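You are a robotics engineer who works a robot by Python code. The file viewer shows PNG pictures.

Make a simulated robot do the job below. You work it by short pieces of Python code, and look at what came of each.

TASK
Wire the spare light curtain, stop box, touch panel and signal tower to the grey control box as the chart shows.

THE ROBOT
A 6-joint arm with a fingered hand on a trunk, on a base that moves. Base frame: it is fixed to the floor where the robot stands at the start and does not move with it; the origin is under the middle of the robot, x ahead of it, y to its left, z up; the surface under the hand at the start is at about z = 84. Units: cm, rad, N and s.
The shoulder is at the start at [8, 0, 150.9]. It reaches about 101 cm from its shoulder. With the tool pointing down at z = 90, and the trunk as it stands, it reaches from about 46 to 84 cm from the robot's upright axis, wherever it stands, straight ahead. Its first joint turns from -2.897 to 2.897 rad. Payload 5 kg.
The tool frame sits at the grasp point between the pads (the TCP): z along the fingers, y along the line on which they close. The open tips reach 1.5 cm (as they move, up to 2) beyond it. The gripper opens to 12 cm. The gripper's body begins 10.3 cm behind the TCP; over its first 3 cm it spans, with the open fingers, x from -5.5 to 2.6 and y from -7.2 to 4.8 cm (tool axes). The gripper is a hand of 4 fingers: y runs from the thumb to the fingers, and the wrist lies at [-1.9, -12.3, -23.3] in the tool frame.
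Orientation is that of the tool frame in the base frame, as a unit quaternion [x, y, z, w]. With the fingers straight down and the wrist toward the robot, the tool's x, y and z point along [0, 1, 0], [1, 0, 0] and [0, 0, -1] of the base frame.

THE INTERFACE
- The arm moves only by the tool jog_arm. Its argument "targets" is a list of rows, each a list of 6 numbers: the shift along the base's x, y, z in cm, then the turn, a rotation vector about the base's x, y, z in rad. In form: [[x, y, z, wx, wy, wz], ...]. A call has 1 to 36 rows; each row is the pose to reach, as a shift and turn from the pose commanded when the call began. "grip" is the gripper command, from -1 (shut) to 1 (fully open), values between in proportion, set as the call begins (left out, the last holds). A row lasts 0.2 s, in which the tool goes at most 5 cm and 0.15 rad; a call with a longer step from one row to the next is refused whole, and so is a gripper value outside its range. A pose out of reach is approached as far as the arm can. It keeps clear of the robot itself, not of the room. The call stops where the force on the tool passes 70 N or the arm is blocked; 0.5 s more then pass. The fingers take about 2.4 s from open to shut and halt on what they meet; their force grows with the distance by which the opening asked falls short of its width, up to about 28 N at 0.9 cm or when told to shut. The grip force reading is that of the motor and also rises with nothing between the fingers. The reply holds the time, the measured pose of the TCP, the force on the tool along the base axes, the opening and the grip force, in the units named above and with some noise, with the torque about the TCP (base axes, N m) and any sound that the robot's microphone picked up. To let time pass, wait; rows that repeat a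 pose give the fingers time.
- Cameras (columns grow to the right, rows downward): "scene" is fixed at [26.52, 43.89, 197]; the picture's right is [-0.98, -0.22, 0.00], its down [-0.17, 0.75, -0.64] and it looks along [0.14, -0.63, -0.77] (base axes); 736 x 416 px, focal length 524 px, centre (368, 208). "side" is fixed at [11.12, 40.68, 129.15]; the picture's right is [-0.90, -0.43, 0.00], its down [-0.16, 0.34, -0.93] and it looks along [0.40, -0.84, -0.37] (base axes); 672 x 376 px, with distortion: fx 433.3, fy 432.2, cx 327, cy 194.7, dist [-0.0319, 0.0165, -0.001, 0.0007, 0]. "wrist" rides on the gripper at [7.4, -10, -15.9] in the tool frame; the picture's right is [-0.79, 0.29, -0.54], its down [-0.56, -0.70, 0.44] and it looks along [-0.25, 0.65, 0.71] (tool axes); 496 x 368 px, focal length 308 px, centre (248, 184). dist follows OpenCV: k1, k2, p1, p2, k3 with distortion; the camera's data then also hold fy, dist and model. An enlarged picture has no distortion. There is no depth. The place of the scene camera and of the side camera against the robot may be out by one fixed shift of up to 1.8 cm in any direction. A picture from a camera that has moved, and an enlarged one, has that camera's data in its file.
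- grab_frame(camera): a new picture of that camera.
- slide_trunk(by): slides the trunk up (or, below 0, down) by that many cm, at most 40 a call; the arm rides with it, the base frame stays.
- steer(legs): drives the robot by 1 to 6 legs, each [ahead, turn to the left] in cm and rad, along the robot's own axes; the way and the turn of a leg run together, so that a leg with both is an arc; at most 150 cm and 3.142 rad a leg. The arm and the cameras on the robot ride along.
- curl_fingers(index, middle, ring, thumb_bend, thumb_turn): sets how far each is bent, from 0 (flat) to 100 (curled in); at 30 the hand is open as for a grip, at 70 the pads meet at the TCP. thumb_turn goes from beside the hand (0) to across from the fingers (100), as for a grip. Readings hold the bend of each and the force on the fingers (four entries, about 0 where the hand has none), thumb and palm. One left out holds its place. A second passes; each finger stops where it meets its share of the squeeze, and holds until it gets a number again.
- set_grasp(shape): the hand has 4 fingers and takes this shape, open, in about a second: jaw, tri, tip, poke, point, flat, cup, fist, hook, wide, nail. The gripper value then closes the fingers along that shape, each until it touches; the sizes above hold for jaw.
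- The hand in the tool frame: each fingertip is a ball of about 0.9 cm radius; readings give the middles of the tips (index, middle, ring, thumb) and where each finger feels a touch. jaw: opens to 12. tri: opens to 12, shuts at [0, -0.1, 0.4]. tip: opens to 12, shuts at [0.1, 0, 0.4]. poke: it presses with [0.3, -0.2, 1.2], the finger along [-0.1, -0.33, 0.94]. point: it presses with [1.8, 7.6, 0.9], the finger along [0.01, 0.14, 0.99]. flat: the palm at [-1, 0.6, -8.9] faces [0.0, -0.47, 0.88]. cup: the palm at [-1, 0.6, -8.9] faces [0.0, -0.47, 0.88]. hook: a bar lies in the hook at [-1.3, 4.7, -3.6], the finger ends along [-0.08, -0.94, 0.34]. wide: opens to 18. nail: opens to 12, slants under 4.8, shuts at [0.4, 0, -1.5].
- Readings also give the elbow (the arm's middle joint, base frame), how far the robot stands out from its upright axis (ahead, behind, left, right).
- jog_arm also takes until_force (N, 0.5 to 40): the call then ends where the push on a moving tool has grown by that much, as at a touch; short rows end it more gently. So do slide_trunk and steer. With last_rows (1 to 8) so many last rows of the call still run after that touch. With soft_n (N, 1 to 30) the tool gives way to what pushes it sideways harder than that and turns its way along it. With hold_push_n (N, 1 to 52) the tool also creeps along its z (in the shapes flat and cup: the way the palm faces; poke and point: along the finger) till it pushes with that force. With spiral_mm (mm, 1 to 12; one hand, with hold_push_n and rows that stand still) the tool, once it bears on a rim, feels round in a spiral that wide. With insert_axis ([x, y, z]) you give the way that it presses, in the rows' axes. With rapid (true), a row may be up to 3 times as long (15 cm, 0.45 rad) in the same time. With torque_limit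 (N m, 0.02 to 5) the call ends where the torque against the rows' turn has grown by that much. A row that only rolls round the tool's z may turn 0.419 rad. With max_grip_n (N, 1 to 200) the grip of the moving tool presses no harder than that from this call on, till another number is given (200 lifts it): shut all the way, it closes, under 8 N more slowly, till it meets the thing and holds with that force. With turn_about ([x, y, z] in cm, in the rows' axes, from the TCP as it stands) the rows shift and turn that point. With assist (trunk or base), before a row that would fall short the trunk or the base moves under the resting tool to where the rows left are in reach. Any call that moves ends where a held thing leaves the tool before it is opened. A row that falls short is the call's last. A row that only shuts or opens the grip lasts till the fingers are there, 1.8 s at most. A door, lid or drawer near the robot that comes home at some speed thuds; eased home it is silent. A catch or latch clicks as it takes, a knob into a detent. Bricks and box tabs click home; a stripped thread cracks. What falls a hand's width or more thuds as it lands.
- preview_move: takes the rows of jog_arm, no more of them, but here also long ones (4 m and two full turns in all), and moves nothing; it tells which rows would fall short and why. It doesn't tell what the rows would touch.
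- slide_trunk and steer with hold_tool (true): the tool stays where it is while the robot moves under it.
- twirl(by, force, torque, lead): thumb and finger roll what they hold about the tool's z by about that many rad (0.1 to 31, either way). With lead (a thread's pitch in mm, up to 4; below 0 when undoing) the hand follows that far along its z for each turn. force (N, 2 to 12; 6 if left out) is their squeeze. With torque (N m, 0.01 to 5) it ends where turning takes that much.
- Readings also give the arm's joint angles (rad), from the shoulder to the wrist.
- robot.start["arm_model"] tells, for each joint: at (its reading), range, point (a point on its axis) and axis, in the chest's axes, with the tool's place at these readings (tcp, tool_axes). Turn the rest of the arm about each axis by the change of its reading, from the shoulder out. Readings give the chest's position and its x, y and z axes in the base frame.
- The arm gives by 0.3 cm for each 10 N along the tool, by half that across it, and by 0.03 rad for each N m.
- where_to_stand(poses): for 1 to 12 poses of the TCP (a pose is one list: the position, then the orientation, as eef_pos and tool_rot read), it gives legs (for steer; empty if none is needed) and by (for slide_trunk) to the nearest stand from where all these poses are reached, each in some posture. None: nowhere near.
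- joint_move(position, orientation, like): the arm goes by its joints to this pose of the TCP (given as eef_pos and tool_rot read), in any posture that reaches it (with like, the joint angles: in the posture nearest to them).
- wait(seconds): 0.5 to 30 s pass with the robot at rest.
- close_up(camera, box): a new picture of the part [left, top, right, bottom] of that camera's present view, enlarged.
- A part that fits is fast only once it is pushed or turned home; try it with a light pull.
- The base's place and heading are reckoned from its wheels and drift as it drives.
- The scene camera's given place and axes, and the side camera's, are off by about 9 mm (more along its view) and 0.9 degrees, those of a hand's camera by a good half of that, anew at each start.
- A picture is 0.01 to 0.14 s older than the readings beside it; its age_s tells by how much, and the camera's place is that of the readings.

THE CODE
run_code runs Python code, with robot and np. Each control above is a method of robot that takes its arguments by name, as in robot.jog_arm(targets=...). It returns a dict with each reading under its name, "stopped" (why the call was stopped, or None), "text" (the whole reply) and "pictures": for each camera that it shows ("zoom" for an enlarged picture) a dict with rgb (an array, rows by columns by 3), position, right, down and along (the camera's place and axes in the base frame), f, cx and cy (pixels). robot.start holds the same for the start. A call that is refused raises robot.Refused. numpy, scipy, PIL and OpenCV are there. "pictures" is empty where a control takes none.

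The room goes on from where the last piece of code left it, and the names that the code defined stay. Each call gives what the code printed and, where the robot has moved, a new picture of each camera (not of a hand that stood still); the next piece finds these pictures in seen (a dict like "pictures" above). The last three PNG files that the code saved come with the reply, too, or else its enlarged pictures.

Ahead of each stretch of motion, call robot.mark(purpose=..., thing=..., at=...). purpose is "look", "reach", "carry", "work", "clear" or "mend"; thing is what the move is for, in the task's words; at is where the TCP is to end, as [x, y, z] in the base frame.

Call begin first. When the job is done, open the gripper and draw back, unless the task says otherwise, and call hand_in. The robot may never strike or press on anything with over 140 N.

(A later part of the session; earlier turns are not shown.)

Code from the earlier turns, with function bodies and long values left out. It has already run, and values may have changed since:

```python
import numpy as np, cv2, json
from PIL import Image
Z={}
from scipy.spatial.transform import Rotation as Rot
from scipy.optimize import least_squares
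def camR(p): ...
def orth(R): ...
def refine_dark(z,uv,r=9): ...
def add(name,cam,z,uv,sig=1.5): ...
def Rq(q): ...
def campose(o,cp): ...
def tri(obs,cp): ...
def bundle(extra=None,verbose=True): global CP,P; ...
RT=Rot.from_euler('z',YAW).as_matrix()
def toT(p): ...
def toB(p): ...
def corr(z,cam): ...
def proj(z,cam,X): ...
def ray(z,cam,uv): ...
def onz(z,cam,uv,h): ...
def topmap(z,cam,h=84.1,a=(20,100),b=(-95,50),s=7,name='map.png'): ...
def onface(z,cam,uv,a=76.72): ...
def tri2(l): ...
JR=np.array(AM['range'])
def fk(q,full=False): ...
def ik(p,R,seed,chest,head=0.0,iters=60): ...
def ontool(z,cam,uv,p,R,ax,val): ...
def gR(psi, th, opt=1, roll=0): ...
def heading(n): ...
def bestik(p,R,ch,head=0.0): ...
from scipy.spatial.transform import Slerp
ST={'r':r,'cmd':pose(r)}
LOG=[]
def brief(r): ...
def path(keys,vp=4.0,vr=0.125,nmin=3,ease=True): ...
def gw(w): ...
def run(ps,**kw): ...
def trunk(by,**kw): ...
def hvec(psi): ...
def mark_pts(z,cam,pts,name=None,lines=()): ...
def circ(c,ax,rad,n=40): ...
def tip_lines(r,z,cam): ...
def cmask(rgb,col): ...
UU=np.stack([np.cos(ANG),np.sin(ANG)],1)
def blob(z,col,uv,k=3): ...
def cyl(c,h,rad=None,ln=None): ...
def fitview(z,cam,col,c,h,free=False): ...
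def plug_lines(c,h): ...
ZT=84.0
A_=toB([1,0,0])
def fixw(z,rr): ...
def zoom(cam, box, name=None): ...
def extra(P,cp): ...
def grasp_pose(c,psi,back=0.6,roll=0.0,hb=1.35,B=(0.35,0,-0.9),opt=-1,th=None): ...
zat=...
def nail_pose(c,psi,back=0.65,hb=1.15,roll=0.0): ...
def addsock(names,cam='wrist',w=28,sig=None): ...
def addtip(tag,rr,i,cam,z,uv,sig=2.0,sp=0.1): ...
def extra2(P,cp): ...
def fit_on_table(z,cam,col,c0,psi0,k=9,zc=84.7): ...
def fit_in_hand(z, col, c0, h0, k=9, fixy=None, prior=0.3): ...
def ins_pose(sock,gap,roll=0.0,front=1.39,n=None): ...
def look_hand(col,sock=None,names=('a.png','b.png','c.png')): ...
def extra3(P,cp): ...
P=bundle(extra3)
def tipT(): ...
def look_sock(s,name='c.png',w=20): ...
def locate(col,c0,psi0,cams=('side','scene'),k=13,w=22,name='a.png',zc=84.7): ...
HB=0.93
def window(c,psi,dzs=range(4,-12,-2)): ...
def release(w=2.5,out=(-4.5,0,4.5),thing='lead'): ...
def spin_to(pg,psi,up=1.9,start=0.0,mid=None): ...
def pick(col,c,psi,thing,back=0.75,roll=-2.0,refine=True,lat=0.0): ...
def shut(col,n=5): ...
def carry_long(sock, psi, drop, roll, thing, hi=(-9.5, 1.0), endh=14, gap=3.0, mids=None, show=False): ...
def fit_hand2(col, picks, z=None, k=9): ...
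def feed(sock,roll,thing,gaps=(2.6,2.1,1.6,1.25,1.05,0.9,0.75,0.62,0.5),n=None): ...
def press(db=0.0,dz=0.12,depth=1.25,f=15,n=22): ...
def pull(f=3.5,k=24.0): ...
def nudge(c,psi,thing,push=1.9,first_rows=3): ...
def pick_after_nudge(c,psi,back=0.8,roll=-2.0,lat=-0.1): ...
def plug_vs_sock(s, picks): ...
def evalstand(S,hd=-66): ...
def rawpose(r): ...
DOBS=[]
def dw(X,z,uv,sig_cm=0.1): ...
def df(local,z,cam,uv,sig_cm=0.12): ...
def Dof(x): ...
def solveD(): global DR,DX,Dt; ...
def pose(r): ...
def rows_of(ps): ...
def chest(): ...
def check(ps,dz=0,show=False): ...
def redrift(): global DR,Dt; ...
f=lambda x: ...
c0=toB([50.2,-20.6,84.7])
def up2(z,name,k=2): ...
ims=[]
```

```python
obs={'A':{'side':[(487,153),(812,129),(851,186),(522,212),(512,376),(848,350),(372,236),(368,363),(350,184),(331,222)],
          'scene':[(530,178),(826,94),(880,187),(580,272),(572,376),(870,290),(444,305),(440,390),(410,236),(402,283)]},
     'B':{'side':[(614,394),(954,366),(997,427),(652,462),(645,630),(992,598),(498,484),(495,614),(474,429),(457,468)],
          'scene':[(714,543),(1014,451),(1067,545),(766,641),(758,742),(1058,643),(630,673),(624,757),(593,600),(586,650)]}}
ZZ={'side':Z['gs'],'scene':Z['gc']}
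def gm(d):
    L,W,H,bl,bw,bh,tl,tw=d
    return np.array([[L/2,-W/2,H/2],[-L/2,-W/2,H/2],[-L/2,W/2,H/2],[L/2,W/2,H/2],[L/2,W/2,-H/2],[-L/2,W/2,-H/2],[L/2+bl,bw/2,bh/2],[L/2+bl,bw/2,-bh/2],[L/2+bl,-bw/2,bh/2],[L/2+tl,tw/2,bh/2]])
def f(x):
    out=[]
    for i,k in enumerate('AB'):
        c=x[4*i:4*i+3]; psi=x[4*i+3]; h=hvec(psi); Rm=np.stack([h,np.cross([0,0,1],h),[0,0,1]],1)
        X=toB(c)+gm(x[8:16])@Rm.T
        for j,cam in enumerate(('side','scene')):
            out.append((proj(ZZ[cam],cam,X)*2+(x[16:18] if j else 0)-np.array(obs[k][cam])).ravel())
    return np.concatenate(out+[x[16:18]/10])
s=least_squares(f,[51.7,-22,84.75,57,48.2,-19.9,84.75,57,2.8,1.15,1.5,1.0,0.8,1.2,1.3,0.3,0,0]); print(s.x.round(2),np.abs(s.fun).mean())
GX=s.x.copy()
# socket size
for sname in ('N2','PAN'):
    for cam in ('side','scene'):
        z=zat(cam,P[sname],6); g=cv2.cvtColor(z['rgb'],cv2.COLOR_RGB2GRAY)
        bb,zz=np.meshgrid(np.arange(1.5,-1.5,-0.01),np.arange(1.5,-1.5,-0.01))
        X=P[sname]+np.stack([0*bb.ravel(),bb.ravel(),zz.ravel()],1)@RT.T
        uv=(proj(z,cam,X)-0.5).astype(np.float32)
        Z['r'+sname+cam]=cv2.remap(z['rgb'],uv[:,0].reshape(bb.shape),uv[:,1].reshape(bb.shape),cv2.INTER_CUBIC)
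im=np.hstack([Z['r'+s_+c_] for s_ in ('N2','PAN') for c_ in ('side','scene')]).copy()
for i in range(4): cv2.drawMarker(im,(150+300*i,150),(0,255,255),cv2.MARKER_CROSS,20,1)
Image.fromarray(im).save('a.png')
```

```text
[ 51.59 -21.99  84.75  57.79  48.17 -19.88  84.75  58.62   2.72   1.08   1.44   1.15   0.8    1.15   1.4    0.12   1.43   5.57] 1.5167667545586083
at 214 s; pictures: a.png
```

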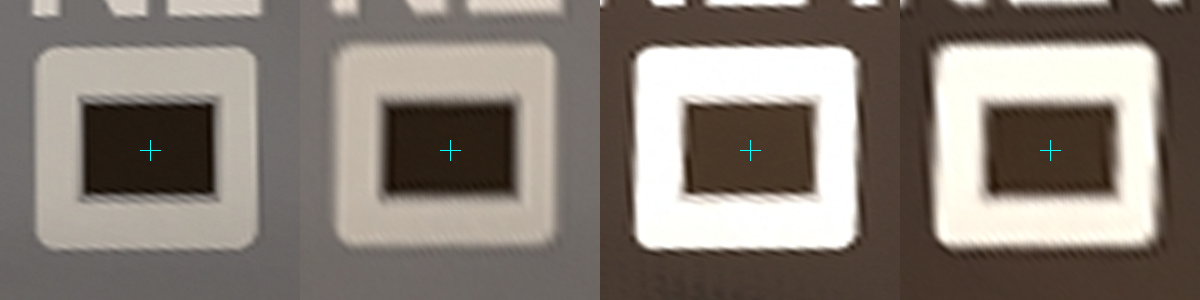

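```python
gA=toB([51.59,-21.99,84.75]); gB=toB([48.17,-19.88,84.75]); psA,psB=57.8,58.6
def left(psi): return np.cross([0,0,1.],hvec(psi))
q0=np.array(ST['r']['joint angles']); ch,hd=chest(); print(toT(ch),np.degrees(hd)+24)
HPg={'c':np.array([1.1,-0.24,-1.25]),'h':np.array([1,0,0.])}
def probe(p,R,dz=0,seed=None):
    q,e=ik(p,R,q0 if seed is None else seed,ch+[0,0,dz],hd,iters=200)
    T,pts,axs=fk(q,True); Rh=Rot.from_euler('z',hd).as_matrix()
    return q,round(e,2),toT(Rh@pts[3]+ch+[0,0,dz]).round(0),toT(Rh@pts[5]+ch+[0,0,dz]).round(0)
tests={'pickB':nail_pose(gB+1.33*left(psB),psB,back=0.8,hb=HB,roll=0),'pickA':nail_pose(gA-1.33*left(psA),psA,back=0.8,hb=HB,roll=0)}
for s_ in ('N2','PAN'):
    R=gR(0,0,1,0); tests[s_]=(P[s_]-1.39*A_-R@HPg['c'],R); tests[s_+'-4']=(P[s_]-5.4*A_-R@HPg['c'],R)
for dz in (0,5,10,15):
    print('dz',dz)
    for k,(p,R) in tests.items(): print('  ',k,*probe(p,R,dz))
print(JR)
for k in ('pickB','N2','PAN'):
    print(k,robot.preview_move(targets=rows_of([(tests[k][0]+[0,0,8],tests[k][1]),tests[k]]))['text'][:400])
```

```text
[ 10.53 -23.08 132.26] -64.3901404226574
dz 0
   pickB [ 2.34 -0.08  0.    2.11 -1.75 -1.47 -3.  ] 3.35 [ 10. -33.  92.] [ 35. -16. 107.]
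   pickA [-0.61 -1.15  0.    2.2   1.24 -0.5  -2.59] 87.51 [ 49. -15. 117.] [ 22. -27. 100.]
   N2 [-2.86  0.52  0.    1.54 -1.8  -1.79  3.  ] 33.97 [ 31. -39.  96.] [ 58. -53. 112.]
   N2-4 [-2.86  0.44  0.    1.66 -1.82 -1.83  3.  ] 32.34 [ 28. -38.  95.] [ 55. -51. 112.]
   PAN [-2.86  0.72  0.    1.16 -1.76 -1.44  3.  ] 17.14 [ 37. -42. 100.] [ 66. -57. 111.]
   PAN-4 [-2.86  0.63  0.    1.31 -1.77 -1.48  3.  ] 15.04 [ 34. -41.  98.] [ 63. -55. 111.]
dz 5
   pickB [ 2.34 -0.14  0.    2.   -1.74 -1.33 -3.  ] 0.46 [  8. -34.  97.] [ 35. -15. 107.]
   pickA [-0.62 -1.15  0.    2.    1.47 -1.05 -3.  ] 100.03 [ 49. -15. 122.] [ 25. -25.  99.]
   N2 [-2.86  0.47  0.    1.46 -1.75 -1.68  3.  ] 34.08 [ 29. -38. 100.] [ 58. -53. 112.]
   N2-4 [-2.86  0.39  0.    1.58 -1.76 -1.72  3.  ] 32.38 [ 26. -37.  99.] [ 55. -51. 112.]
   PAN [-2.86  0.69  0.    1.07 -1.75 -1.34  3.  ] 18.02 [ 36. -41. 105.] [ 66. -57. 111.]
   PAN-4 [-2.86  0.59  0.    1.22 -1.75 -1.38  3.  ] 15.92 [ 33. -40. 102.] [ 63. -55. 111.]
dz 10
   pickB [ 2.34 -0.16  0.    1.87 -1.74 -1.2  -2.93] 0.0 [  7. -35. 102.] [ 35. -15. 107.]
   pickA [-0.6  -1.15  0.    1.95 -0.53 -0.68 -0.39] 28.25 [ 49. -15. 127.] [ 26. -25. 103.]
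   N2 [-2.86  0.44  0.    1.36 -1.71 -1.57  3.  ] 34.39 [ 28. -37. 105.] [ 58. -53. 112.]
   N2-4 [-2.86  0.35  0.    1.48 -1.72 -1.6   3.  ] 32.67 [ 25. -36. 103.] [ 55. -51. 112.]
   PAN [-2.86  0.67  0.    0.95 -1.74 -1.23  3.  ] 19.16 [ 36. -41. 109.] [ 66. -57. 111.]
   PAN-4 [-2.86  0.57  0.    1.11 -1.74 -1.27  3.  ] 17.06 [ 33. -40. 107.] [ 63. -55. 111.]
dz 15
   pickB [ 2.34 -0.17  0.    1.73 -1.74 -1.07 -2.85] 0.0 [  7. -35. 107.] [ 35. -15. 107.]
   pickA [-0.6  -1.15  0.    1.71 -0.51 -0.64 -0.43] 16.1 [ 49. -15. 132.] [ 32. -22. 103.]
   N2 [-2.86  0.42  0.    1.25 -1.69 -1.44  3.  ] 34.85 [ 27. -37. 109.] [ 58. -53. 112.]
   N2-4 [-2.86  0.33  0.    1.37 -1.69 -1.48  3.  ] 33.13 [ 24. -36. 108.] [ 55. -51. 112.]
   PAN [-2.86  0.68  0.    0.8  -1.74 -1.1   3.  ] 20.61 [ 36. -41. 114.] [ 66. -57. 111.]
   PAN-4 [-2.86  0.57  0.    0.98 -1.74 -1.15  3.  ] 18.48 [ 32. -40. 112.] [ 63. -55. 111.]
[[-2.86  2.86]
 [-1.15  2.16]
 [ 0.    0.  ]
 [ 0.03  2.57]
 [-2.86  2.86]
 [-2.01  2.01]
 [-3.    3.  ]]
pickB would fall short: row 1 (row 1: joint 5 at its end (1 is at the shoulder); short by 1.4 cm and 0.017 rad; another posture of the arm reaches the last pose; with assist the robot looks for a place from which the rows are in reach)
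fingertips at the last pose, as now bent (base frame): [[35.2, -39.1, 84.8], [32.5, -37.9, 88.9], [30.5, -38.8, 89.8], [32.7, -35.6, 84.9]]
N2 would fall short: row 1 (row 1: joint 5 at its end (1 is at the shoulder); short by 9.5 cm and 0.035 rad; another posture of the arm reaches the last pose; with assist the robot looks for a place from which the rows are in reach)
fingertips at the last pose, as now bent (base frame): [[51.1, -66.4, 88.3], [50.8, -63.5, 92.4], [49.0, -62.2, 93.3], [52.9, -62.5, 88.4]]
PAN every row is in reach
fingertips at the last pose, as now bent (base frame): [[42.7, -84.3, 88.3], [42.4, -81.4, 92.4], [40.6, -80.1, 93.3], [44.4, -80.4, 88.4]]
at 214 s; pictures: scene, wrist, side
```

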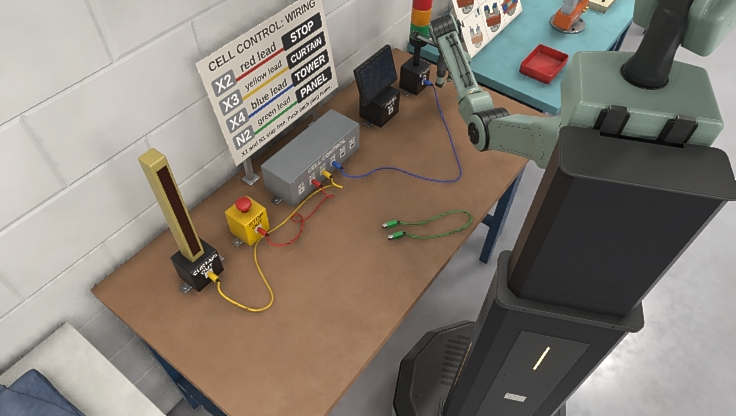

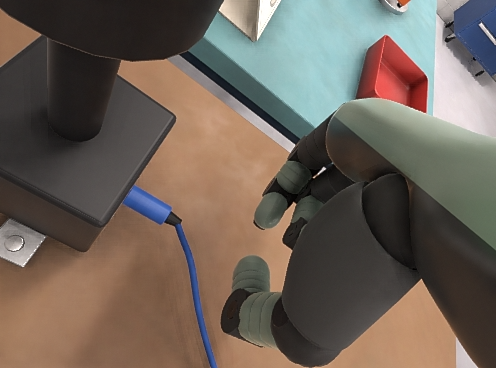

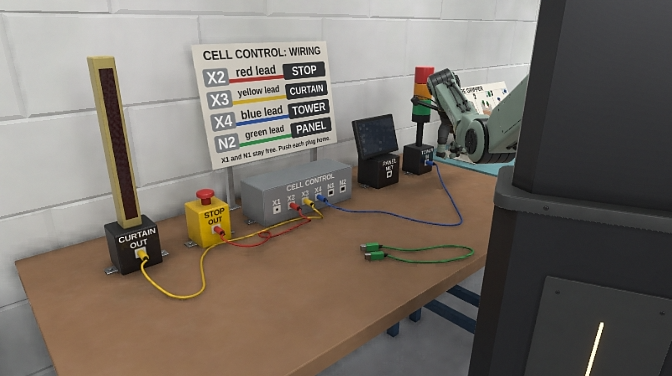

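```python
for r in LOG[-34:]:
    p,R=rawpose(r); print(r['time'],toT(p).round(0),r['joint angles'],r['chest position'][2],np.round(r['robot x, y, heading'],2),toT(r['elbow']).round(0) if 'elbow' in r else '')
print(ST['r'].keys())
print(robot.start['arm_model'])
```

```text
119.3 [70.  3. 90.] [0.293, 0.667, 0.0, 1.175, -0.492, -1.909, 1.606] 139.4 [0.18 0.12 0.  ] [ 35.   7. 110.]
124.4 [42. 15. 85.] [0.428, -0.126, 0.0, 2.098, 0.599, -1.679, -1.038] 139.4 [0.18 0.12 0.  ] [ 6.  3. 99.]
126.3 [42. 15. 83.] [0.445, -0.145, 0.0, 2.058, 0.628, -1.625, -1.082] 139.4 [0.18 0.12 0.  ] [ 5.  3. 98.]
128.2 [42. 15. 83.] [0.445, -0.147, 0.0, 2.054, 0.63, -1.623, -1.084] 139.43 [0.18 0.12 0.  ] [ 5.  3. 98.]
132.8 [ 66. -17.  93.] [0.496, 0.387, 0.0, 1.552, -0.833, -1.532, 1.105] 139.42 [0.18 0.12 0.  ] [ 26.   2. 103.]
134.0 [ 66. -17.  88.] [0.494, 0.384, 0.0, 1.548, -0.833, -1.525, 1.11] 135.21 [0.18 0.12 0.  ] [26.  2. 99.]
135.4 [ 71. -19.  87.] [0.485, 0.684, 0.0, 1.004, -0.915, -1.63, 1.471] 135.2 [0.18 0.12 0.  ] [ 36.   1. 106.]
137.4 [ 73. -19.  87.] [0.487, 0.778, 0.0, 0.827, -0.906, -1.588, 1.536] 135.2 [0.18 0.12 0.  ] [ 39.   1. 109.]
139.7 [ 74. -19.  87.] [0.483, 0.815, 0.0, 0.752, -0.904, -1.56, 1.569] 135.3 [0.17 0.12 0.  ] [ 40.   1. 110.]
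140.8 [ 74. -19.  87.] [0.482, 0.806, 0.0, 0.773, -0.909, -1.578, 1.559] 135.25 [0.19 0.12 0.  ] [ 39.   1. 110.]
141.6 [ 74. -19.  87.] [0.482, 0.801, 0.0, 0.787, -0.911, -1.583, 1.552] 135.2 [0.18 0.12 0.  ] [ 39.   1. 110.]
144.5 [ 68. -19.  92.] [0.492, 0.604, 0.0, 1.297, -0.934, -1.763, 1.297] 135.26 [0.18 0.12 0.  ] [ 33.   1. 104.]
147.5 [ 68. -19. 112.] [0.492, 0.607, 0.0, 1.29, -0.935, -1.763, 1.297] 155.13 [0.18 0.12 0.  ] [ 34.   1. 124.]
162.5 [ 67. -20. 112.] [-1.365, 0.654, 0.0, 1.208, -0.967, -1.984, 1.506] 155.24 [ 0.05 -9.07 -1.57] [ 34. -10. 125.]
164.2 [ 74. -34. 112.] [-1.365, 0.654, 0.0, 1.208, -0.967, -1.984, 1.506] 155.06 [ -0.1  -24.74  -1.57] [ 41. -24. 125.]
168.6 [ 49. -59.  87.] [-0.565, 0.602, 0.0, 0.681, -0.141, -1.911, 2.915] 155.25 [ -0.1  -24.74  -1.57] [ 36. -44. 124.]
170.8 [ 48. -58.  86.] [-0.56, 0.541, 0.0, 0.742, -0.147, -1.909, 2.908] 155.25 [ -0.1  -24.74  -1.57] [ 34. -43. 122.]
173.7 [ 47. -58.  83.] [-0.567, 0.623, 0.0, 0.503, -0.141, -1.792, 2.934] 155.25 [ -0.1  -24.74  -1.57] [ 36. -44. 125.]
175.2 [ 47. -58.  83.] [-0.567, 0.628, 0.0, 0.49, -0.141, -1.785, 2.936] 155.25 [ -0.1  -24.74  -1.57] [ 36. -44. 124.]
180.3 [ 71. -28.  87.] [-1.244, 0.527, 0.0, 0.89, -0.284, -1.51, 1.775] 155.25 [ -0.1  -24.74  -1.57] [ 37. -27. 122.]
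182.5 [ 73. -28.  87.] [-1.232, 0.632, 0.0, 0.709, -0.286, -1.438, 1.761] 155.25 [ -0.1  -24.73  -1.57] [ 41. -27. 125.]
184.9 [ 74. -28.  87.] [-1.23, 0.686, 0.0, 0.604, -0.288, -1.393, 1.778] 155.16 [ -0.1  -24.73  -1.57] [ 42. -28. 126.]
185.8 [ 74. -28.  87.] [-1.232, 0.658, 0.0, 0.663, -0.286, -1.417, 1.768] 155.15 [ -0.1  -24.74  -1.57] [ 41. -27. 125.]
188.2 [ 68. -28.  91.] [-1.243, 0.442, 0.0, 1.143, -0.286, -1.674, 1.703] 155.17 [ -0.1  -24.74  -1.57] [ 34. -28. 120.]
192.3 [ 42. -55.  85.] [-0.527, 0.281, 0.0, 1.159, -0.12, -2.0, 2.932] 155.17 [ -0.1  -24.74  -1.57] [ 26. -39. 117.]
194.0 [ 42. -56.  83.] [-0.532, 0.38, 0.0, 0.934, -0.129, -1.974, 2.946] 155.17 [ -0.1  -24.74  -1.57] [ 29. -41. 119.]
195.9 [ 42. -55.  83.] [-0.534, 0.377, 0.0, 0.937, -0.129, -1.974, 2.948] 155.17 [ -0.1  -24.74  -1.57] [ 29. -41. 119.]
200.2 [ 64. -75. 111.] [-0.497, 0.677, 0.0, 1.302, -0.391, -1.67, 0.906] 155.16 [ -0.1  -24.74  -1.57] [ 36. -47. 126.]
203.4 [ 64. -75.  88.] [-0.499, 0.675, 0.0, 1.299, -0.391, -1.667, 0.911] 132.34 [ -0.1  -24.74  -1.57] [ 36. -47. 103.]
205.0 [ 69. -76.  87.] [-0.55, 0.845, 0.0, 0.946, -0.435, -1.557, 1.018] 132.33 [ -0.1  -24.74  -1.57] [ 41. -48. 108.]
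207.3 [ 72. -76.  87.] [-0.567, 0.939, 0.0, 0.754, -0.438, -1.473, 1.037] 132.33 [ -0.1  -24.73  -1.57] [ 42. -49. 111.]
209.8 [ 73. -77.  87.] [-0.574, 0.984, 0.0, 0.661, -0.442, -1.435, 1.066] 132.3 [ -0.1  -24.73  -1.57] [ 44. -49. 113.]
211.3 [ 73. -76.  87.] [-0.571, 0.963, 0.0, 0.714, -0.44, -1.459, 1.047] 132.27 [ -0.1  -24.74  -1.57] [ 43. -49. 112.]
214.2 [ 67. -76.  91.] [-0.527, 0.805, 0.0, 1.133, -0.429, -1.677, 0.901] 132.29 [ -0.1  -24.74  -1.57] [ 39. -48. 107.]
dict_keys(['stopped', 'text', 'time', 'eef_pos', 'tool_rot', 'force', 'moment', 'gripper_width', 'grasp_force', 'shape', 'bend', 'finger forces', 'fingertips', 'joint angles', 'elbow', "joints allow a turn about the tool's z of", 'trunk travel left (down, up)', 'robot x, y, heading', 'stands out', 'chest position', 'chest axes', 'pictures'])
{'at': [1.6818, 0.67056, 0.0, 1.37619, 0.72187, -2.0101, -1.35123], 'range': [[-2.86234, 2.86234], [-1.15192, 2.16421], [0.0, 0.0], [0.03491, 2.56563], [-2.86234, 2.86234], [-2.00713, 2.00713], [-3.00197, 3.00197]], 'point': [[8.0, 0.03, 10.51], [8.0, 0.03, 0.01], [7.16, -7.51, -9.56], [4.86, -28.13, -29.48], [3.59, -39.5, -27.93], [1.31, -59.91, -17.34], [5.53, -59.92, -22.93]], 'axis': [[0.0, -0.0002, -1.0], [-0.9938, 0.1108, -0.0001], [0.0, 0.0, 0.0], [-0.9938, 0.1108, -0.0001], [-0.0985, -0.8833, 0.4584], [-0.7794, -0.2179, -0.5873], [0.6018, -0.0002, -0.7986]], 'slides': [False, False, False, False, False, False, False], 'tcp': [13.61, -57.97, -40.64], 'tool_axes': [[0.0, 1.0, -0.0002], [1.0, 0.0, 0.0], [0.0, -0.0002, -1.0]]}
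at 214 s; pictures: none, as the robot has not moved
```

```python
q0=np.array(robot.start['arm_model']['at'])
import types,builtins,dis
used={}
def gl(co):
    s=set(i.argval for i in dis.get_instructions(co) if i.opname=='LOAD_GLOBAL')
    for c in co.co_consts:
        if isinstance(c,types.CodeType): s|=gl(c)
    return s
for n,fn in list(globals().items()):
    if isinstance(fn,types.FunctionType) and fn.__globals__ is globals():
        for g_ in gl(fn.__code__):
            if g_ in globals() and not callable(globals()[g_]) and not isinstance(globals()[g_],types.ModuleType): used.setdefault(g_,[]).append(n)
print({k:v[:3] for k,v in used.items()})
def probe(p,R,dz=0,seed=None):
    ch,hd=chest(); q=np.array(ST['r']['joint angles']) if seed is None else seed
    p0,R0=ST['cmd']; sl=Slerp([0,1],Rot.from_matrix([R0,R]))
    for t in np.linspace(0.1,1,10): q,e=ik(p0+(p-p0)*t,sl(t).as_matrix(),q,ch+[0,0,dz],hd)
    T,pts,axs=fk(q,True); Rh=Rot.from_euler('z',hd).as_matrix()
    return q,round(e,2),toT(Rh@pts[3]+ch+[0,0,dz]).round(0),toT(Rh@pts[5]+ch+[0,0,dz]).round(0)
for dz in (0,8,14,20):
    print('dz',dz)
    for k,(p,R) in tests.items(): print('  ',k,*probe(p,R,dz))
```

```text
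{'robot': ['zoom', 'run', 'trunk'], 'ST': ['zoom', 'path', 'rows_of'], 'OBS': ['add', 'bundle'], 'P': ['bundle', 'heading', 'addsock'], 'CP': ['bundle', 'corr'], 'KNOWN': ['bundle', 'addtip'], 'CAMS': ['bundle'], 'views': ['extra', '_extra'], 'socks': ['extra', '_extra'], 'RT': ['toT', 'toB', 'topmap'], 'T0': ['fk'], 'JP': ['fk'], 'JA': ['fk'], 'q0': ['fk', 'probe'], 'IDX': ['ik'], 'JR': ['ik'], 'Dt': ['pose', 'chest', 'redrift'], 'DR': ['pose', 'rows_of', 'chest'], 'LOG': ['run', 'trunk'], 'UU': ['blob', 'fitview', 'fit_on_table'], 'RAD': ['cyl', 'fitview'], 'LEN': ['cyl', 'fitview'], 'ZT': ['grasp_pose', 'pick', 'nudge'], 'TH': ['grasp_pose'], 'A_': ['ins_pose', 'look_sock'], 'HP': ['ins_pose', 'look_hand', 'tipT'], 'MR': ['fixw', 'solveD'], 'MP': ['fixw', 'solveD'], 'BN': ['nail_pose'], 'Z': ['look_hand', 'look_sock', 'shut'], 'HB': ['window', 'pick', 'nudge'], 'X_': ['shut'], 'psBA': ['evalstand'], 'YAW': ['evalstand'], 'cBA': ['evalstand'], 'psBB': ['evalstand'], 'cBB': ['evalstand'], 'DOBS': ['dw', 'df', 'solveD'], 'BC': ['Dof'], 'DX': ['solveD', 'chest'], 'obs': ['f'], 'ZZ': ['f'], 'hd': ['probe'], 'ch': ['probe']}
dz 0
   pickB [-1.74 -0.22  0.    2.36 -0.6  -1.8   0.92] 0.01 [ 10. -33.  92.] [ 35. -15. 107.]
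   pickA [-1.53 -0.13  0.    2.28 -0.52 -1.72  0.77] 0.0 [ 13. -31.  91.] [ 41. -19. 107.]
   N2 [-1.22  0.59  0.    1.38 -0.7  -1.95  1.4 ] 0.0 [ 40. -28. 100.] [ 72. -24. 110.]
   N2-4 [-1.23  0.49  0.    1.55 -0.72 -2.01  1.35] 0.0 [ 36. -28.  98.] [ 68. -24. 110.]
   PAN [-0.89  0.62  0.    1.32 -0.63 -1.73  1.16] 0.0 [ 40. -37. 101.] [ 72. -44. 110.]
   PAN-4 [-0.87  0.52  0.    1.49 -0.64 -1.78  1.11] 0.0 [ 37. -36.  99.] [ 68. -44. 110.]
dz 8
   pickB [-1.74 -0.29  0.    2.16 -0.59 -1.58  1.07] 0.01 [  8. -35. 100.] [ 35. -15. 107.]
   pickA [-1.53 -0.2   0.    2.09 -0.52 -1.5   0.9 ] 0.0 [ 10. -32. 100.] [ 41. -19. 107.]
   N2 [-1.22  0.55  0.    1.22 -0.66 -1.78  1.53] 0.0 [ 38. -28. 107.] [ 72. -24. 110.]
   N2-4 [-1.23  0.44  0.    1.4  -0.67 -1.85  1.49] 0.0 [ 35. -28. 105.] [ 68. -24. 110.]
   PAN [-0.89  0.59  0.    1.14 -0.63 -1.56  1.29] 0.0 [ 39. -36. 109.] [ 72. -44. 110.]
   PAN-4 [-0.87  0.48  0.    1.33 -0.62 -1.61  1.23] 0.0 [ 35. -36. 106.] [ 68. -44. 110.]
dz 14
   pickB [-1.74 -0.3   0.    2.   -0.59 -1.43  1.17] 0.01 [  7. -35. 106.] [ 35. -15. 107.]
   pickA [-1.53 -0.22  0.    1.93 -0.53 -1.34  0.99] 0.0 [  9. -32. 106.] [ 41. -19. 107.]
   N2 [-1.22  0.55  0.    1.04 -0.64 -1.64  1.64] 0.0 [ 38. -28. 114.] [ 72. -24. 110.]
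   N2-4 [-1.23  0.43  0.    1.24 -0.65 -1.71  1.6 ] 0.0 [ 34. -28. 111.] [ 68. -24. 110.]
   PAN [-0.89  0.6   0.    0.95 -0.63 -1.41  1.4 ] 0.0 [ 39. -36. 115.] [ 72. -44. 110.]
   PAN-4 [-0.87  0.47  0.    1.17 -0.63 -1.48  1.33] 0.0 [ 35. -36. 112.] [ 68. -44. 110.]
dz 20
   pickB [-1.74 -0.29  0.    1.82 -0.61 -1.29  1.27] 0.01 [  7. -35. 112.] [ 35. -15. 107.]
   pickA [-1.53 -0.21  0.    1.75 -0.56 -1.19  1.09] 0.0 [ 10. -32. 112.] [ 41. -19. 107.]
   N2 [-1.22  0.59  0.    0.78 -0.65 -1.47  1.77] 0.0 [ 40. -28. 121.] [ 72. -24. 110.]
   N2-4 [-1.23  0.45  0.    1.03 -0.64 -1.56  1.71] 0.0 [ 35. -28. 117.] [ 68. -24. 110.]
   PAN [-0.89  0.66  0.    0.65 -0.67 -1.23  1.54] 0.0 [ 41. -37. 123.] [ 72. -44. 110.]
   PAN-4 [-0.87  0.5   0.    0.94 -0.65 -1.32  1.45] 0.0 [ 36. -36. 118.] [ 68. -44. 110.]
at 214 s; pictures: none, as the robot has not moved
```

```python
print(UU.shape)
TB=np.array([0,-4.68,0.3]); IB=np.array([0.05,4.55,0.5])
Rg=gR(psB,0,1,-2)
ballB=gB+0.2*left(psB)-0.2*hvec(psB); ballB[2]=ZT+1.5+0.9
pB=ballB-Rg@TB; print(toT(pB))
p0,R0=ST['cmd']; keep=ST['cmd']
ST['cmd']=(p0+[0,0,12],R0)
ps=path([(toB([58,-45,96]),gR(32,0,1,2)),(pB+[0,0,4.5]+toB([0.8,-2,0]),gR(psB-2,0,1,-2)),(pB+[0,0,1.6],Rg)])
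check(ps,dz=12)
ST['cmd']=keep
```

```text
(48, 2)
[ 51.88 -22.38  86.86]
rows 17 ik worst 0.0 q end [-1.59 -0.21  0.    2.12 -0.57 -1.52  0.93] min [-1.59 -0.21  0.    1.2  -0.57 -1.78  0.67] max [-0.54  0.77  0.    2.2  -0.43 -1.52  0.93]
at 214 s; pictures: none, as the robot has not moved
```

```python
robot.mark(purpose='reach',thing='green lead',at=pB.tolist())
trunk(12)
ps=path([(toB([58,-45,96]),gR(32,0,1,2)),(pB+[0,0,4.5]+toB([0.8,-2,0]),gR(psB-2,0,1,-2)),(pB+[0,0,1.3],Rg)])
pv=robot.preview_move(targets=rows_of(ps))['text']; print(pv[:300])
if pv.startswith('every row'):
    r=run(ps,grip=gw(7.3))
    p,R=pose(r); ft=np.array(r['fingertips']); print(ft,[toT(p+R@x) for x in ft])
    def gbox(c,Rm,L=2.78,W=1.13,H=1.48,rr=0.09):
        pts=[]
        for sx in (1,-1):
            for sy in (1,-1):
                for sz in (1,-1):
                    k=np.array([sx*(L/2-rr),sy*(W/2-rr),sz*(H/2-rr)])
                    for d in ([1,0,0],[0,1,0],[0,0,1],[.71,.71,0],[.71,0,.71],[0,.71,.71],[.58,.58,.58]): pts.append(k+rr*np.array(d)*[sx,sy,sz])
        return c+np.array(pts)@Rm.T
    def glines(c,Rm,L=2.78,W=1.13,H=1.48):
        # plug frame: x to the blade, y = thin way, z = wide way
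        def rect(x,w,h): return np.array([[x,w/2,h/2],[x,-w/2,h/2],[x,-w/2,-h/2],[x,w/2,-h/2],[x,w/2,h/2]])
        a,b,c1,c2,c3=rect(L/2,W,H),rect(-L/2,W,H),rect(L/2,.8,1.16),rect(L/2+1.12,.8,1.16),rect(L/2+1.38,.2,1.16)
        Ls=[a,b,c2,c3]+[np.array([a[i],b[i]]) for i in range(4)]+[np.array([c1[i],c2[i],c3[i]]) for i in range(4)]
        return [c+l@Rm.T for l in Ls]
    def Rstand(psi): h=hvec(psi); return np.stack([h,np.cross([0,0,1.],h),[0,0,1.]],1)
    Z['w']=zoom('wrist',[130,200,350,364])
    Image.fromarray(np.hstack([Z['w']['rgb'],mark_pts(Z['w'],'wrist',[p+R@ft[3]],None,glines(gB,Rstand(psB))+glines(gA,Rstand(psA)))])).save('a.png')
    Z['s']=zat('side',gB+[0,0,2],40); mark_pts(Z['s'],'side',[p+R@ft[3],p+R@ft[0]],'b.png')
    Z['c']=zat('scene',gB+[0,0,2],34); mark_pts(Z['c'],'scene',[p+R@ft[3],p+R@ft[0]],'c.png')
```

```text
t 216.2 stop None | T [ 68.85 -75.22 102.45] F(T) [1.05 0.36 0.7 ] M(T) [-0.01 -0.02  0.  ] w 2.35 gf 0.0
   tips [0.4, 2.16, -1.45] [0.3, -2.24, -1.61] ff [0.1, 0.1, 0.0, 0.1, 0.0, 0.0] q [-0.529, 0.808, 0.0, 1.138, -0.429, -1.686, 0.897] chest z 143.91 sound None
every row is in reach
fingertips at the last pose, as now bent (base frame): [[39.0, -43.3, 89.7], [36.3, -41.9, 93.8], [34.3, -42.7, 94.6], [36.6, -39.7, 89.7]]
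t 220.1 stop None | T [ 51.99 -22.4   88.29] F(T) [-0.47  0.56 -0.3 ] M(T) [-0.   -0.02 -0.02] w 7.33 gf 0.0
   tips [0.01, 4.42, 0.52] [-0.03, -4.69, 0.37] ff [0.0, 0.0, 0.0, 0.0, 0.0, 0.0] q [-1.592, -0.206, 0.0, 2.122, -0.567, -1.524, 0.93] chest z 143.92 sound None
[[ 0.01  4.42  0.52]
 [-1.11 -0.34 -5.63]
 [-3.39 -0.83 -6.55]
 [-0.03 -4.69  0.37]] [array([ 55.78, -24.71,  87.93]), array([ 50.96, -23.04,  93.9 ]), array([ 49.32, -24.71,  94.81]), array([ 47.99, -19.98,  87.75])]
at 220 s; pictures: scene, wrist, side, a.png, b.png, c.png
```

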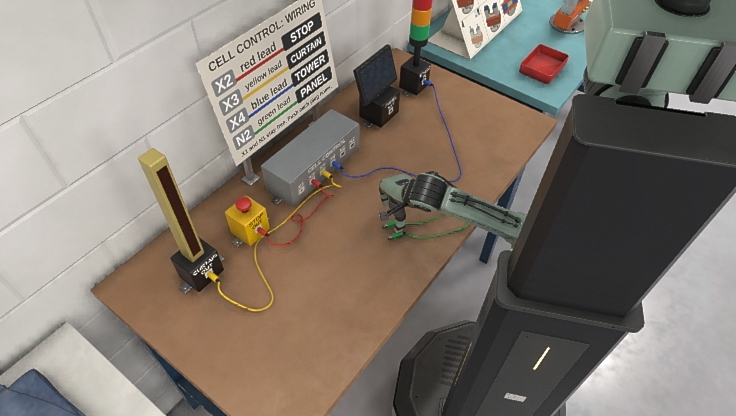

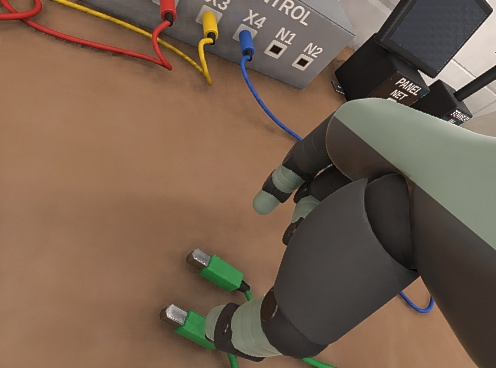

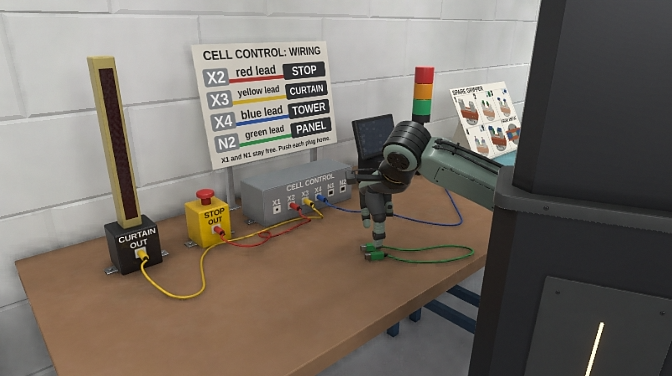

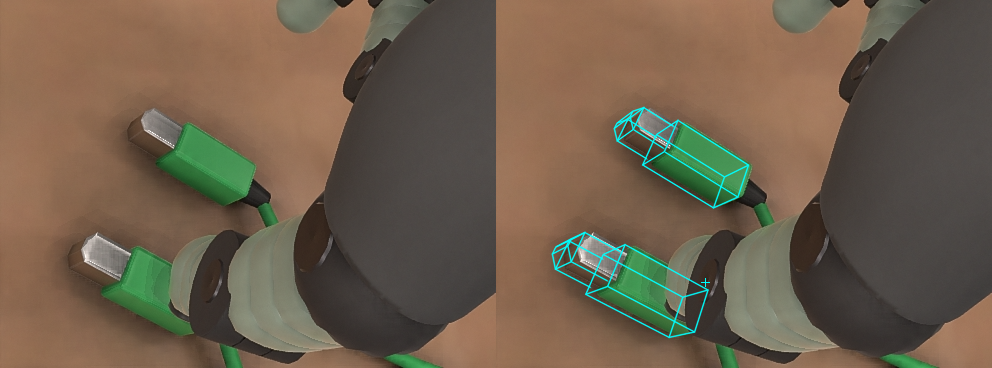

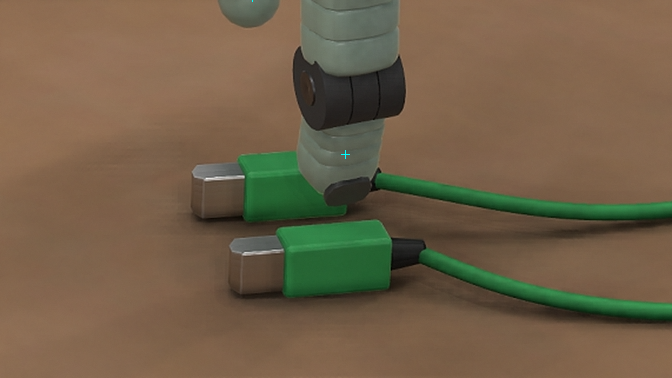

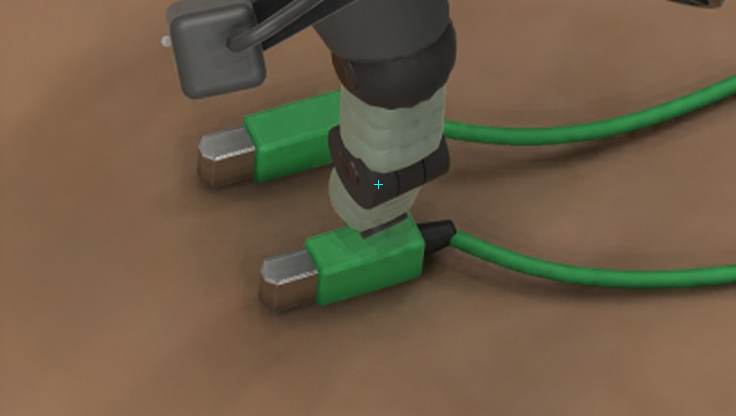

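```python
r=ST['r']; p,R=pose(r); ft=np.array(r['fingertips'])
def fit_g_table(z,cam,c0,psi0,Rf,zc,k=9):
    sup,pts=blob(z,'g',proj(z,cam,c0)[0],k=k)
    f=lambda x:(proj(z,cam,gbox(np.array([x[0],x[1],zc]),Rf(x[2]*20)))@UU.T).max(0)-sup
    s=least_squares(f,[c0[0],c0[1],psi0/20],loss='soft_l1')
    return np.array([s.x[0],s.x[1],zc]),s.x[2]*20,np.sqrt(np.mean(s.fun**2))
for zz_,cam in ((Z['gs'],'side'),(Z['gc'],'scene')):
    for c_,ps_ in ((gA,psA),(gB,psB)):
        c2,p2,e=fit_g_table(zz_,cam,c_,ps_,Rstand,84.74,k=41); print(cam,toT(c2),round(p2,1),round(e,2))
Z['w']=zoom('wrist',[160,230,280,368])
c2,p2,e=fit_g_table(Z['w'],'wrist',gA,psA,Rstand,84.74,k=15); print('wrist A',toT(c2),p2,e,'shift along/left',(c2-gA)@hvec(psA),(c2-gA)@left(psA))
im1=mark_pts(Z['w'],'wrist',[],None,glines(c2,Rstand(p2))+glines(gB+c2-gA,Rstand(psB+p2-psA)))
Z['w2']=zoom('wrist',[255,25,325,85])
im2=mark_pts(Z['w2'],'wrist',[P['N1'],P['N2']],None)
print(im1.shape,im2.shape)
Image.fromarray(np.hstack([im1[:368],im2[:368]])).save('a.png')
tb=p+R@ft[3]
def ballc(c,z,cam):
    pc,_=corr(z,cam); n=(c-pc)/np.linalg.norm(c-pc); return circ(c,n,0.9)
Z['s']=zat('side',tb,14); Z['c']=zat('scene',tb,12)
Image.fromarray(np.hstack([Z['s']['rgb'],mark_pts(Z['s'],'side',[tb],None,[ballc(tb,Z['s'],'side')])])).save('b.png')
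Image.fromarray(np.hstack([Z['c']['rgb'],mark_pts(Z['c'],'scene',[tb],None,[ballc(tb,Z['c'],'scene')])])).save('c.png')
print(len(DOBS),[ (o[0],toT(o[1]).round(1) if o[0]=='w' else o[1]) for o in DOBS])
```

```text
side [ 51.58 -22.09  84.74] 68.4 5.63
side [ 48.15 -19.93  84.74] 66.9 4.56
scene [ 51.5  -22.01  84.74] 58.9 5.44
scene [ 48.07 -19.9   84.74] 59.2 5.33
wrist A [ 51.56 -22.24  84.74] 58.40493222146974 2.0737464614260506 shift along/left -0.22215800374035952 -0.11028713047180383
(368, 496, 3) (368, 496, 3)
12 [('w', array([ 81.4, -50.1,  84.7])), ('w', array([ 76.9, -40. ,  94. ])), ('w', array([ 77.2, -51.8,  92.8])), ('w', array([ 77. , -61. ,  92.9])), ('f', array([ 0.29, -2.15, -1.76])), ('f', array([ 0.42,  2.07, -1.4 ])), ('w', array([ 47.8, -59.5,  84.7])), ('w', array([ 44. , -58.3,  84.7])), ('w', array([ 49. , -56. ,  84.7])), ('f', array([ 0.01, -4.68,  0.3 ])), ('f', array([0.07, 4.6 , 0.51])), ('f', array([0.07, 4.6 , 0.51]))]
at 220 s; pictures: a.png, b.png, c.png
```

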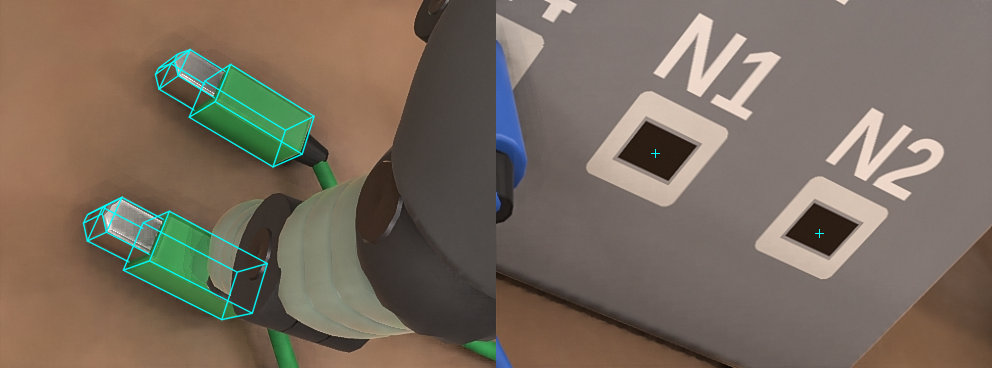

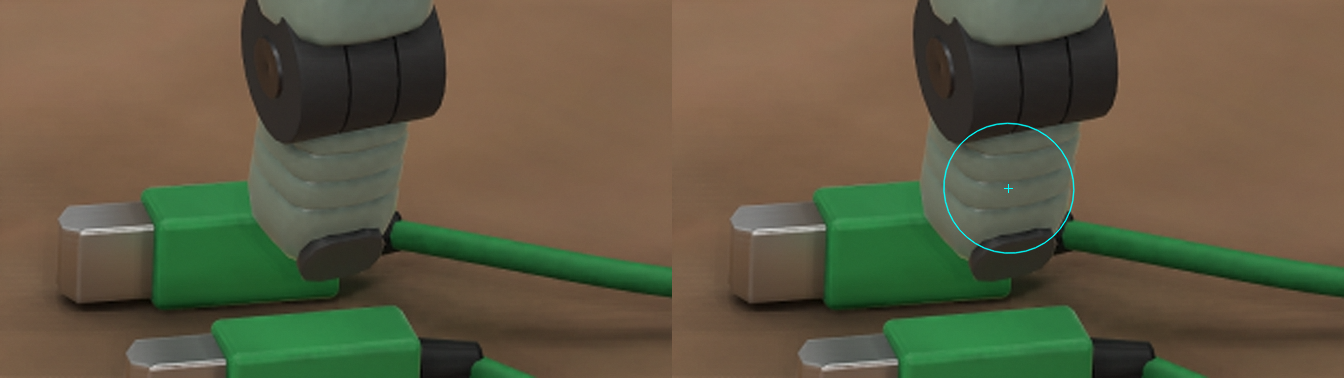

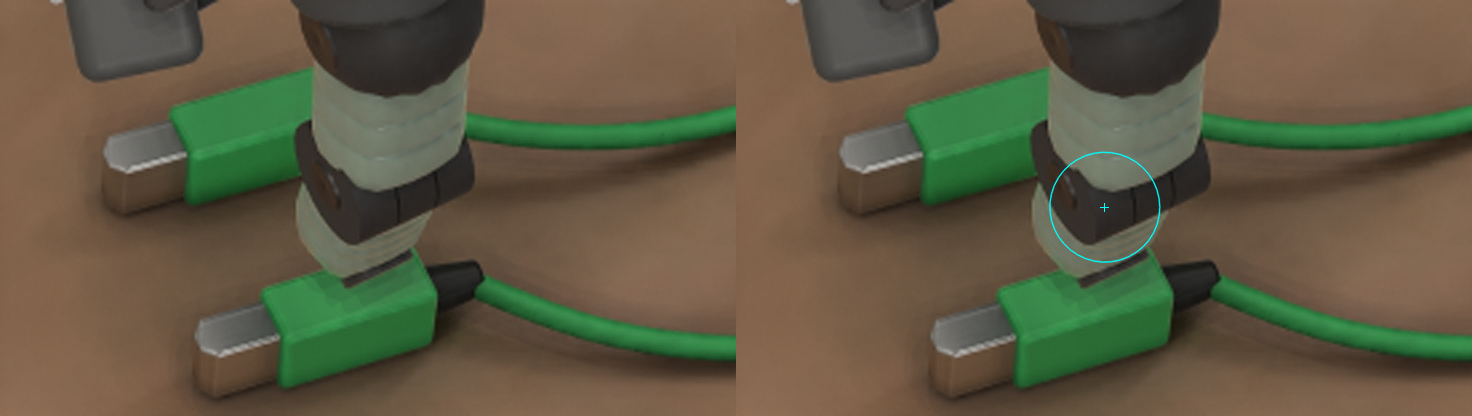

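```python
X,e=tri2([(Z['s'],'side',(341,277)),(Z['c'],'scene',(378,268))]); print(toT(X),e,'left',(X-gB)@left(psB),'along',(X-gB)@hvec(psB),'tool',R.T@(X-p)-ft[3])
p0,R0=ST['cmd']; sh=-0.42*left(psB)-0.15*hvec(psB)
robot.mark(purpose='work',thing='green lead',at=(p0+sh+[0,0,-1.0]+2.0*left(psB)).tolist())
r=run([(p0+sh*f+[0,0,-d],R0) for f,d in ((0.5,0.25),(0.9,0.55),(1,0.75),(1,0.88),(1,1.0),(1,1.1),(1,1.2),(1,1.3),(1,1.4),(1,1.5))],until_force=2.0); print(r.get('touch'))
p,R=pose(r); ft=np.array(r['fingertips']); tb=p+R@ft[3]; print(toT(tb))
Z['s']=zat('side',gB+[0,0,0.8],16); Z['c']=zat('scene',gB+[0,0,0.8],13); Z['w']=zoom('wrist',[150,260,280,368])
Image.fromarray(np.hstack([Z['s']['rgb'],mark_pts(Z['s'],'side',[tb],None,glines(gB,Rstand(psB)))])).save('b.png')
Image.fromarray(np.hstack([Z['c']['rgb'],mark_pts(Z['c'],'scene',[tb],None,glines(gB,Rstand(psB)))])).save('c.png')
Image.fromarray(Z['w']['rgb']).save('a.png')
```

```text
[ 47.62 -19.78  86.58] [2.4, 2.0] left 0.5243763803378803 along -0.19785080203683703 tool [-0.02 -0.47  1.15]
t 222.3 stop stopped in row 8: the force on the tool changed by as much as was asked; the commanded pose now lies on the row's line, as far along as the tool got | T [ 52.15 -22.73  87.14] F(T) [ 0.2  -0.46  1.3 ] M(T) [0.04 0.03 0.01] w 7.33 gf 0.0
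   tips [0.01, 4.42, 0.52] [0.0, -4.68, 0.26] ff [0.0, 0.0, 0.0, 0.0, 0.6, 0.0] q [-1.576, -0.211, 0.0, 2.093, -0.56, -1.487, 0.937] chest z 143.92 sound None
[None, None, None, [0.46, -5.17, 1.51]]
[ 48.17 -20.29  86.72]
at 222 s; pictures: scene, wrist, side, b.png, c.png, a.png
```

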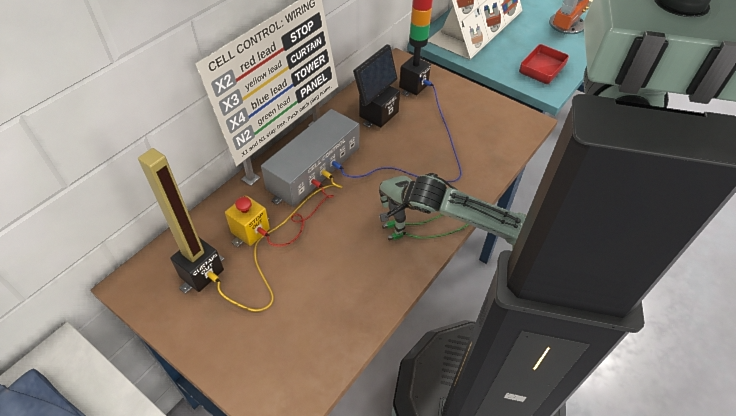

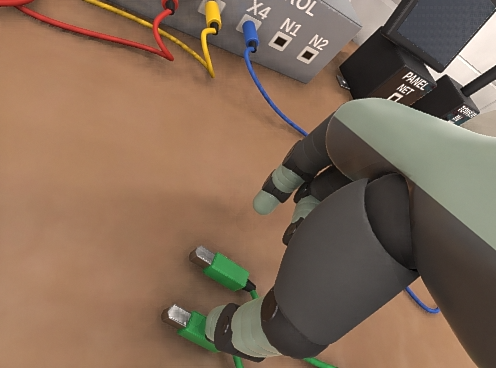

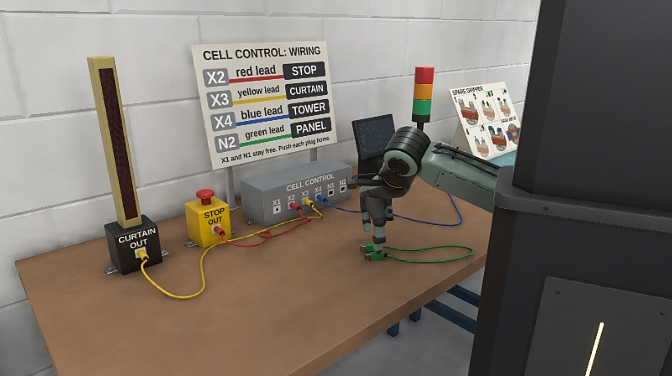

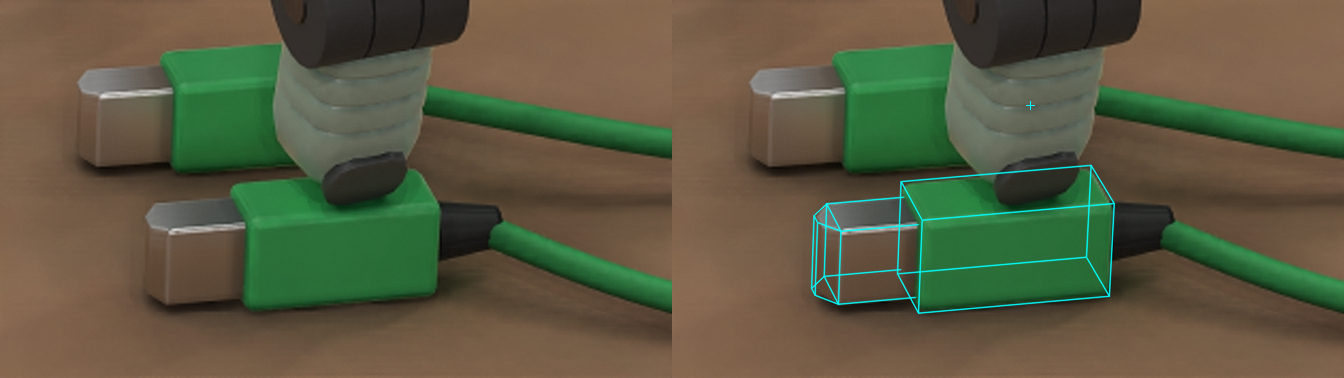

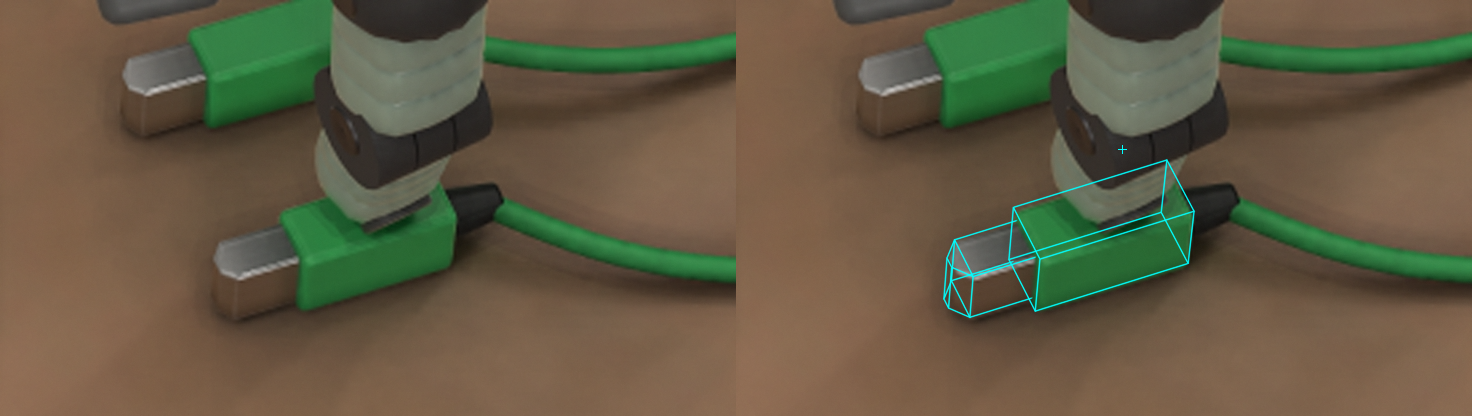

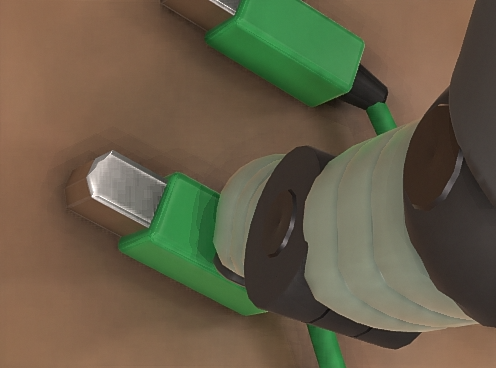

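```python
p0,R0=ST['cmd']; Lf=left(psB)
r=run([(p0+Lf*s_+[0,0,-d],R0) for s_,d in ((0.1,0.08),(0.35,0.12),(0.65,0.14),(0.95,0.16),(1.25,0.18),(1.55,0.18),(1.9,0.1),(2.3,-0.1),(2.6,-0.3))],until_force=7); print(r.get('touch'),r.get('heard'))
p,R=pose(r); ft=np.array(r['fingertips']); tb=p+R@ft[3]; print(toT(tb))
Z['s']=zat('side',gB+Lf*0.5,24,'b.png'); Z['c']=zat('scene',gB+Lf*0.5,20,'c.png'); Z['w']=zoom('wrist',[150,220,330,368],'a.png')
```

```text
t 224.5 stop None | T [ 49.77 -21.34  87.43] F(T) [-0.24 -0.44 -0.1 ] M(T) [-0.01 -0.   -0.01] w 7.33 gf 0.0
   tips [0.01, 4.42, 0.52] [0.0, -4.68, 0.26] ff [0.0, 0.0, 0.0, 0.0, 0.1, 0.1] q [-1.662, -0.243, 0.0, 2.129, -0.593, -1.532, 1.004] chest z 143.92 sound None
None None
[ 45.79 -18.9   87.  ]
at 225 s; pictures: scene, wrist, side, b.png, c.png, a.png
```

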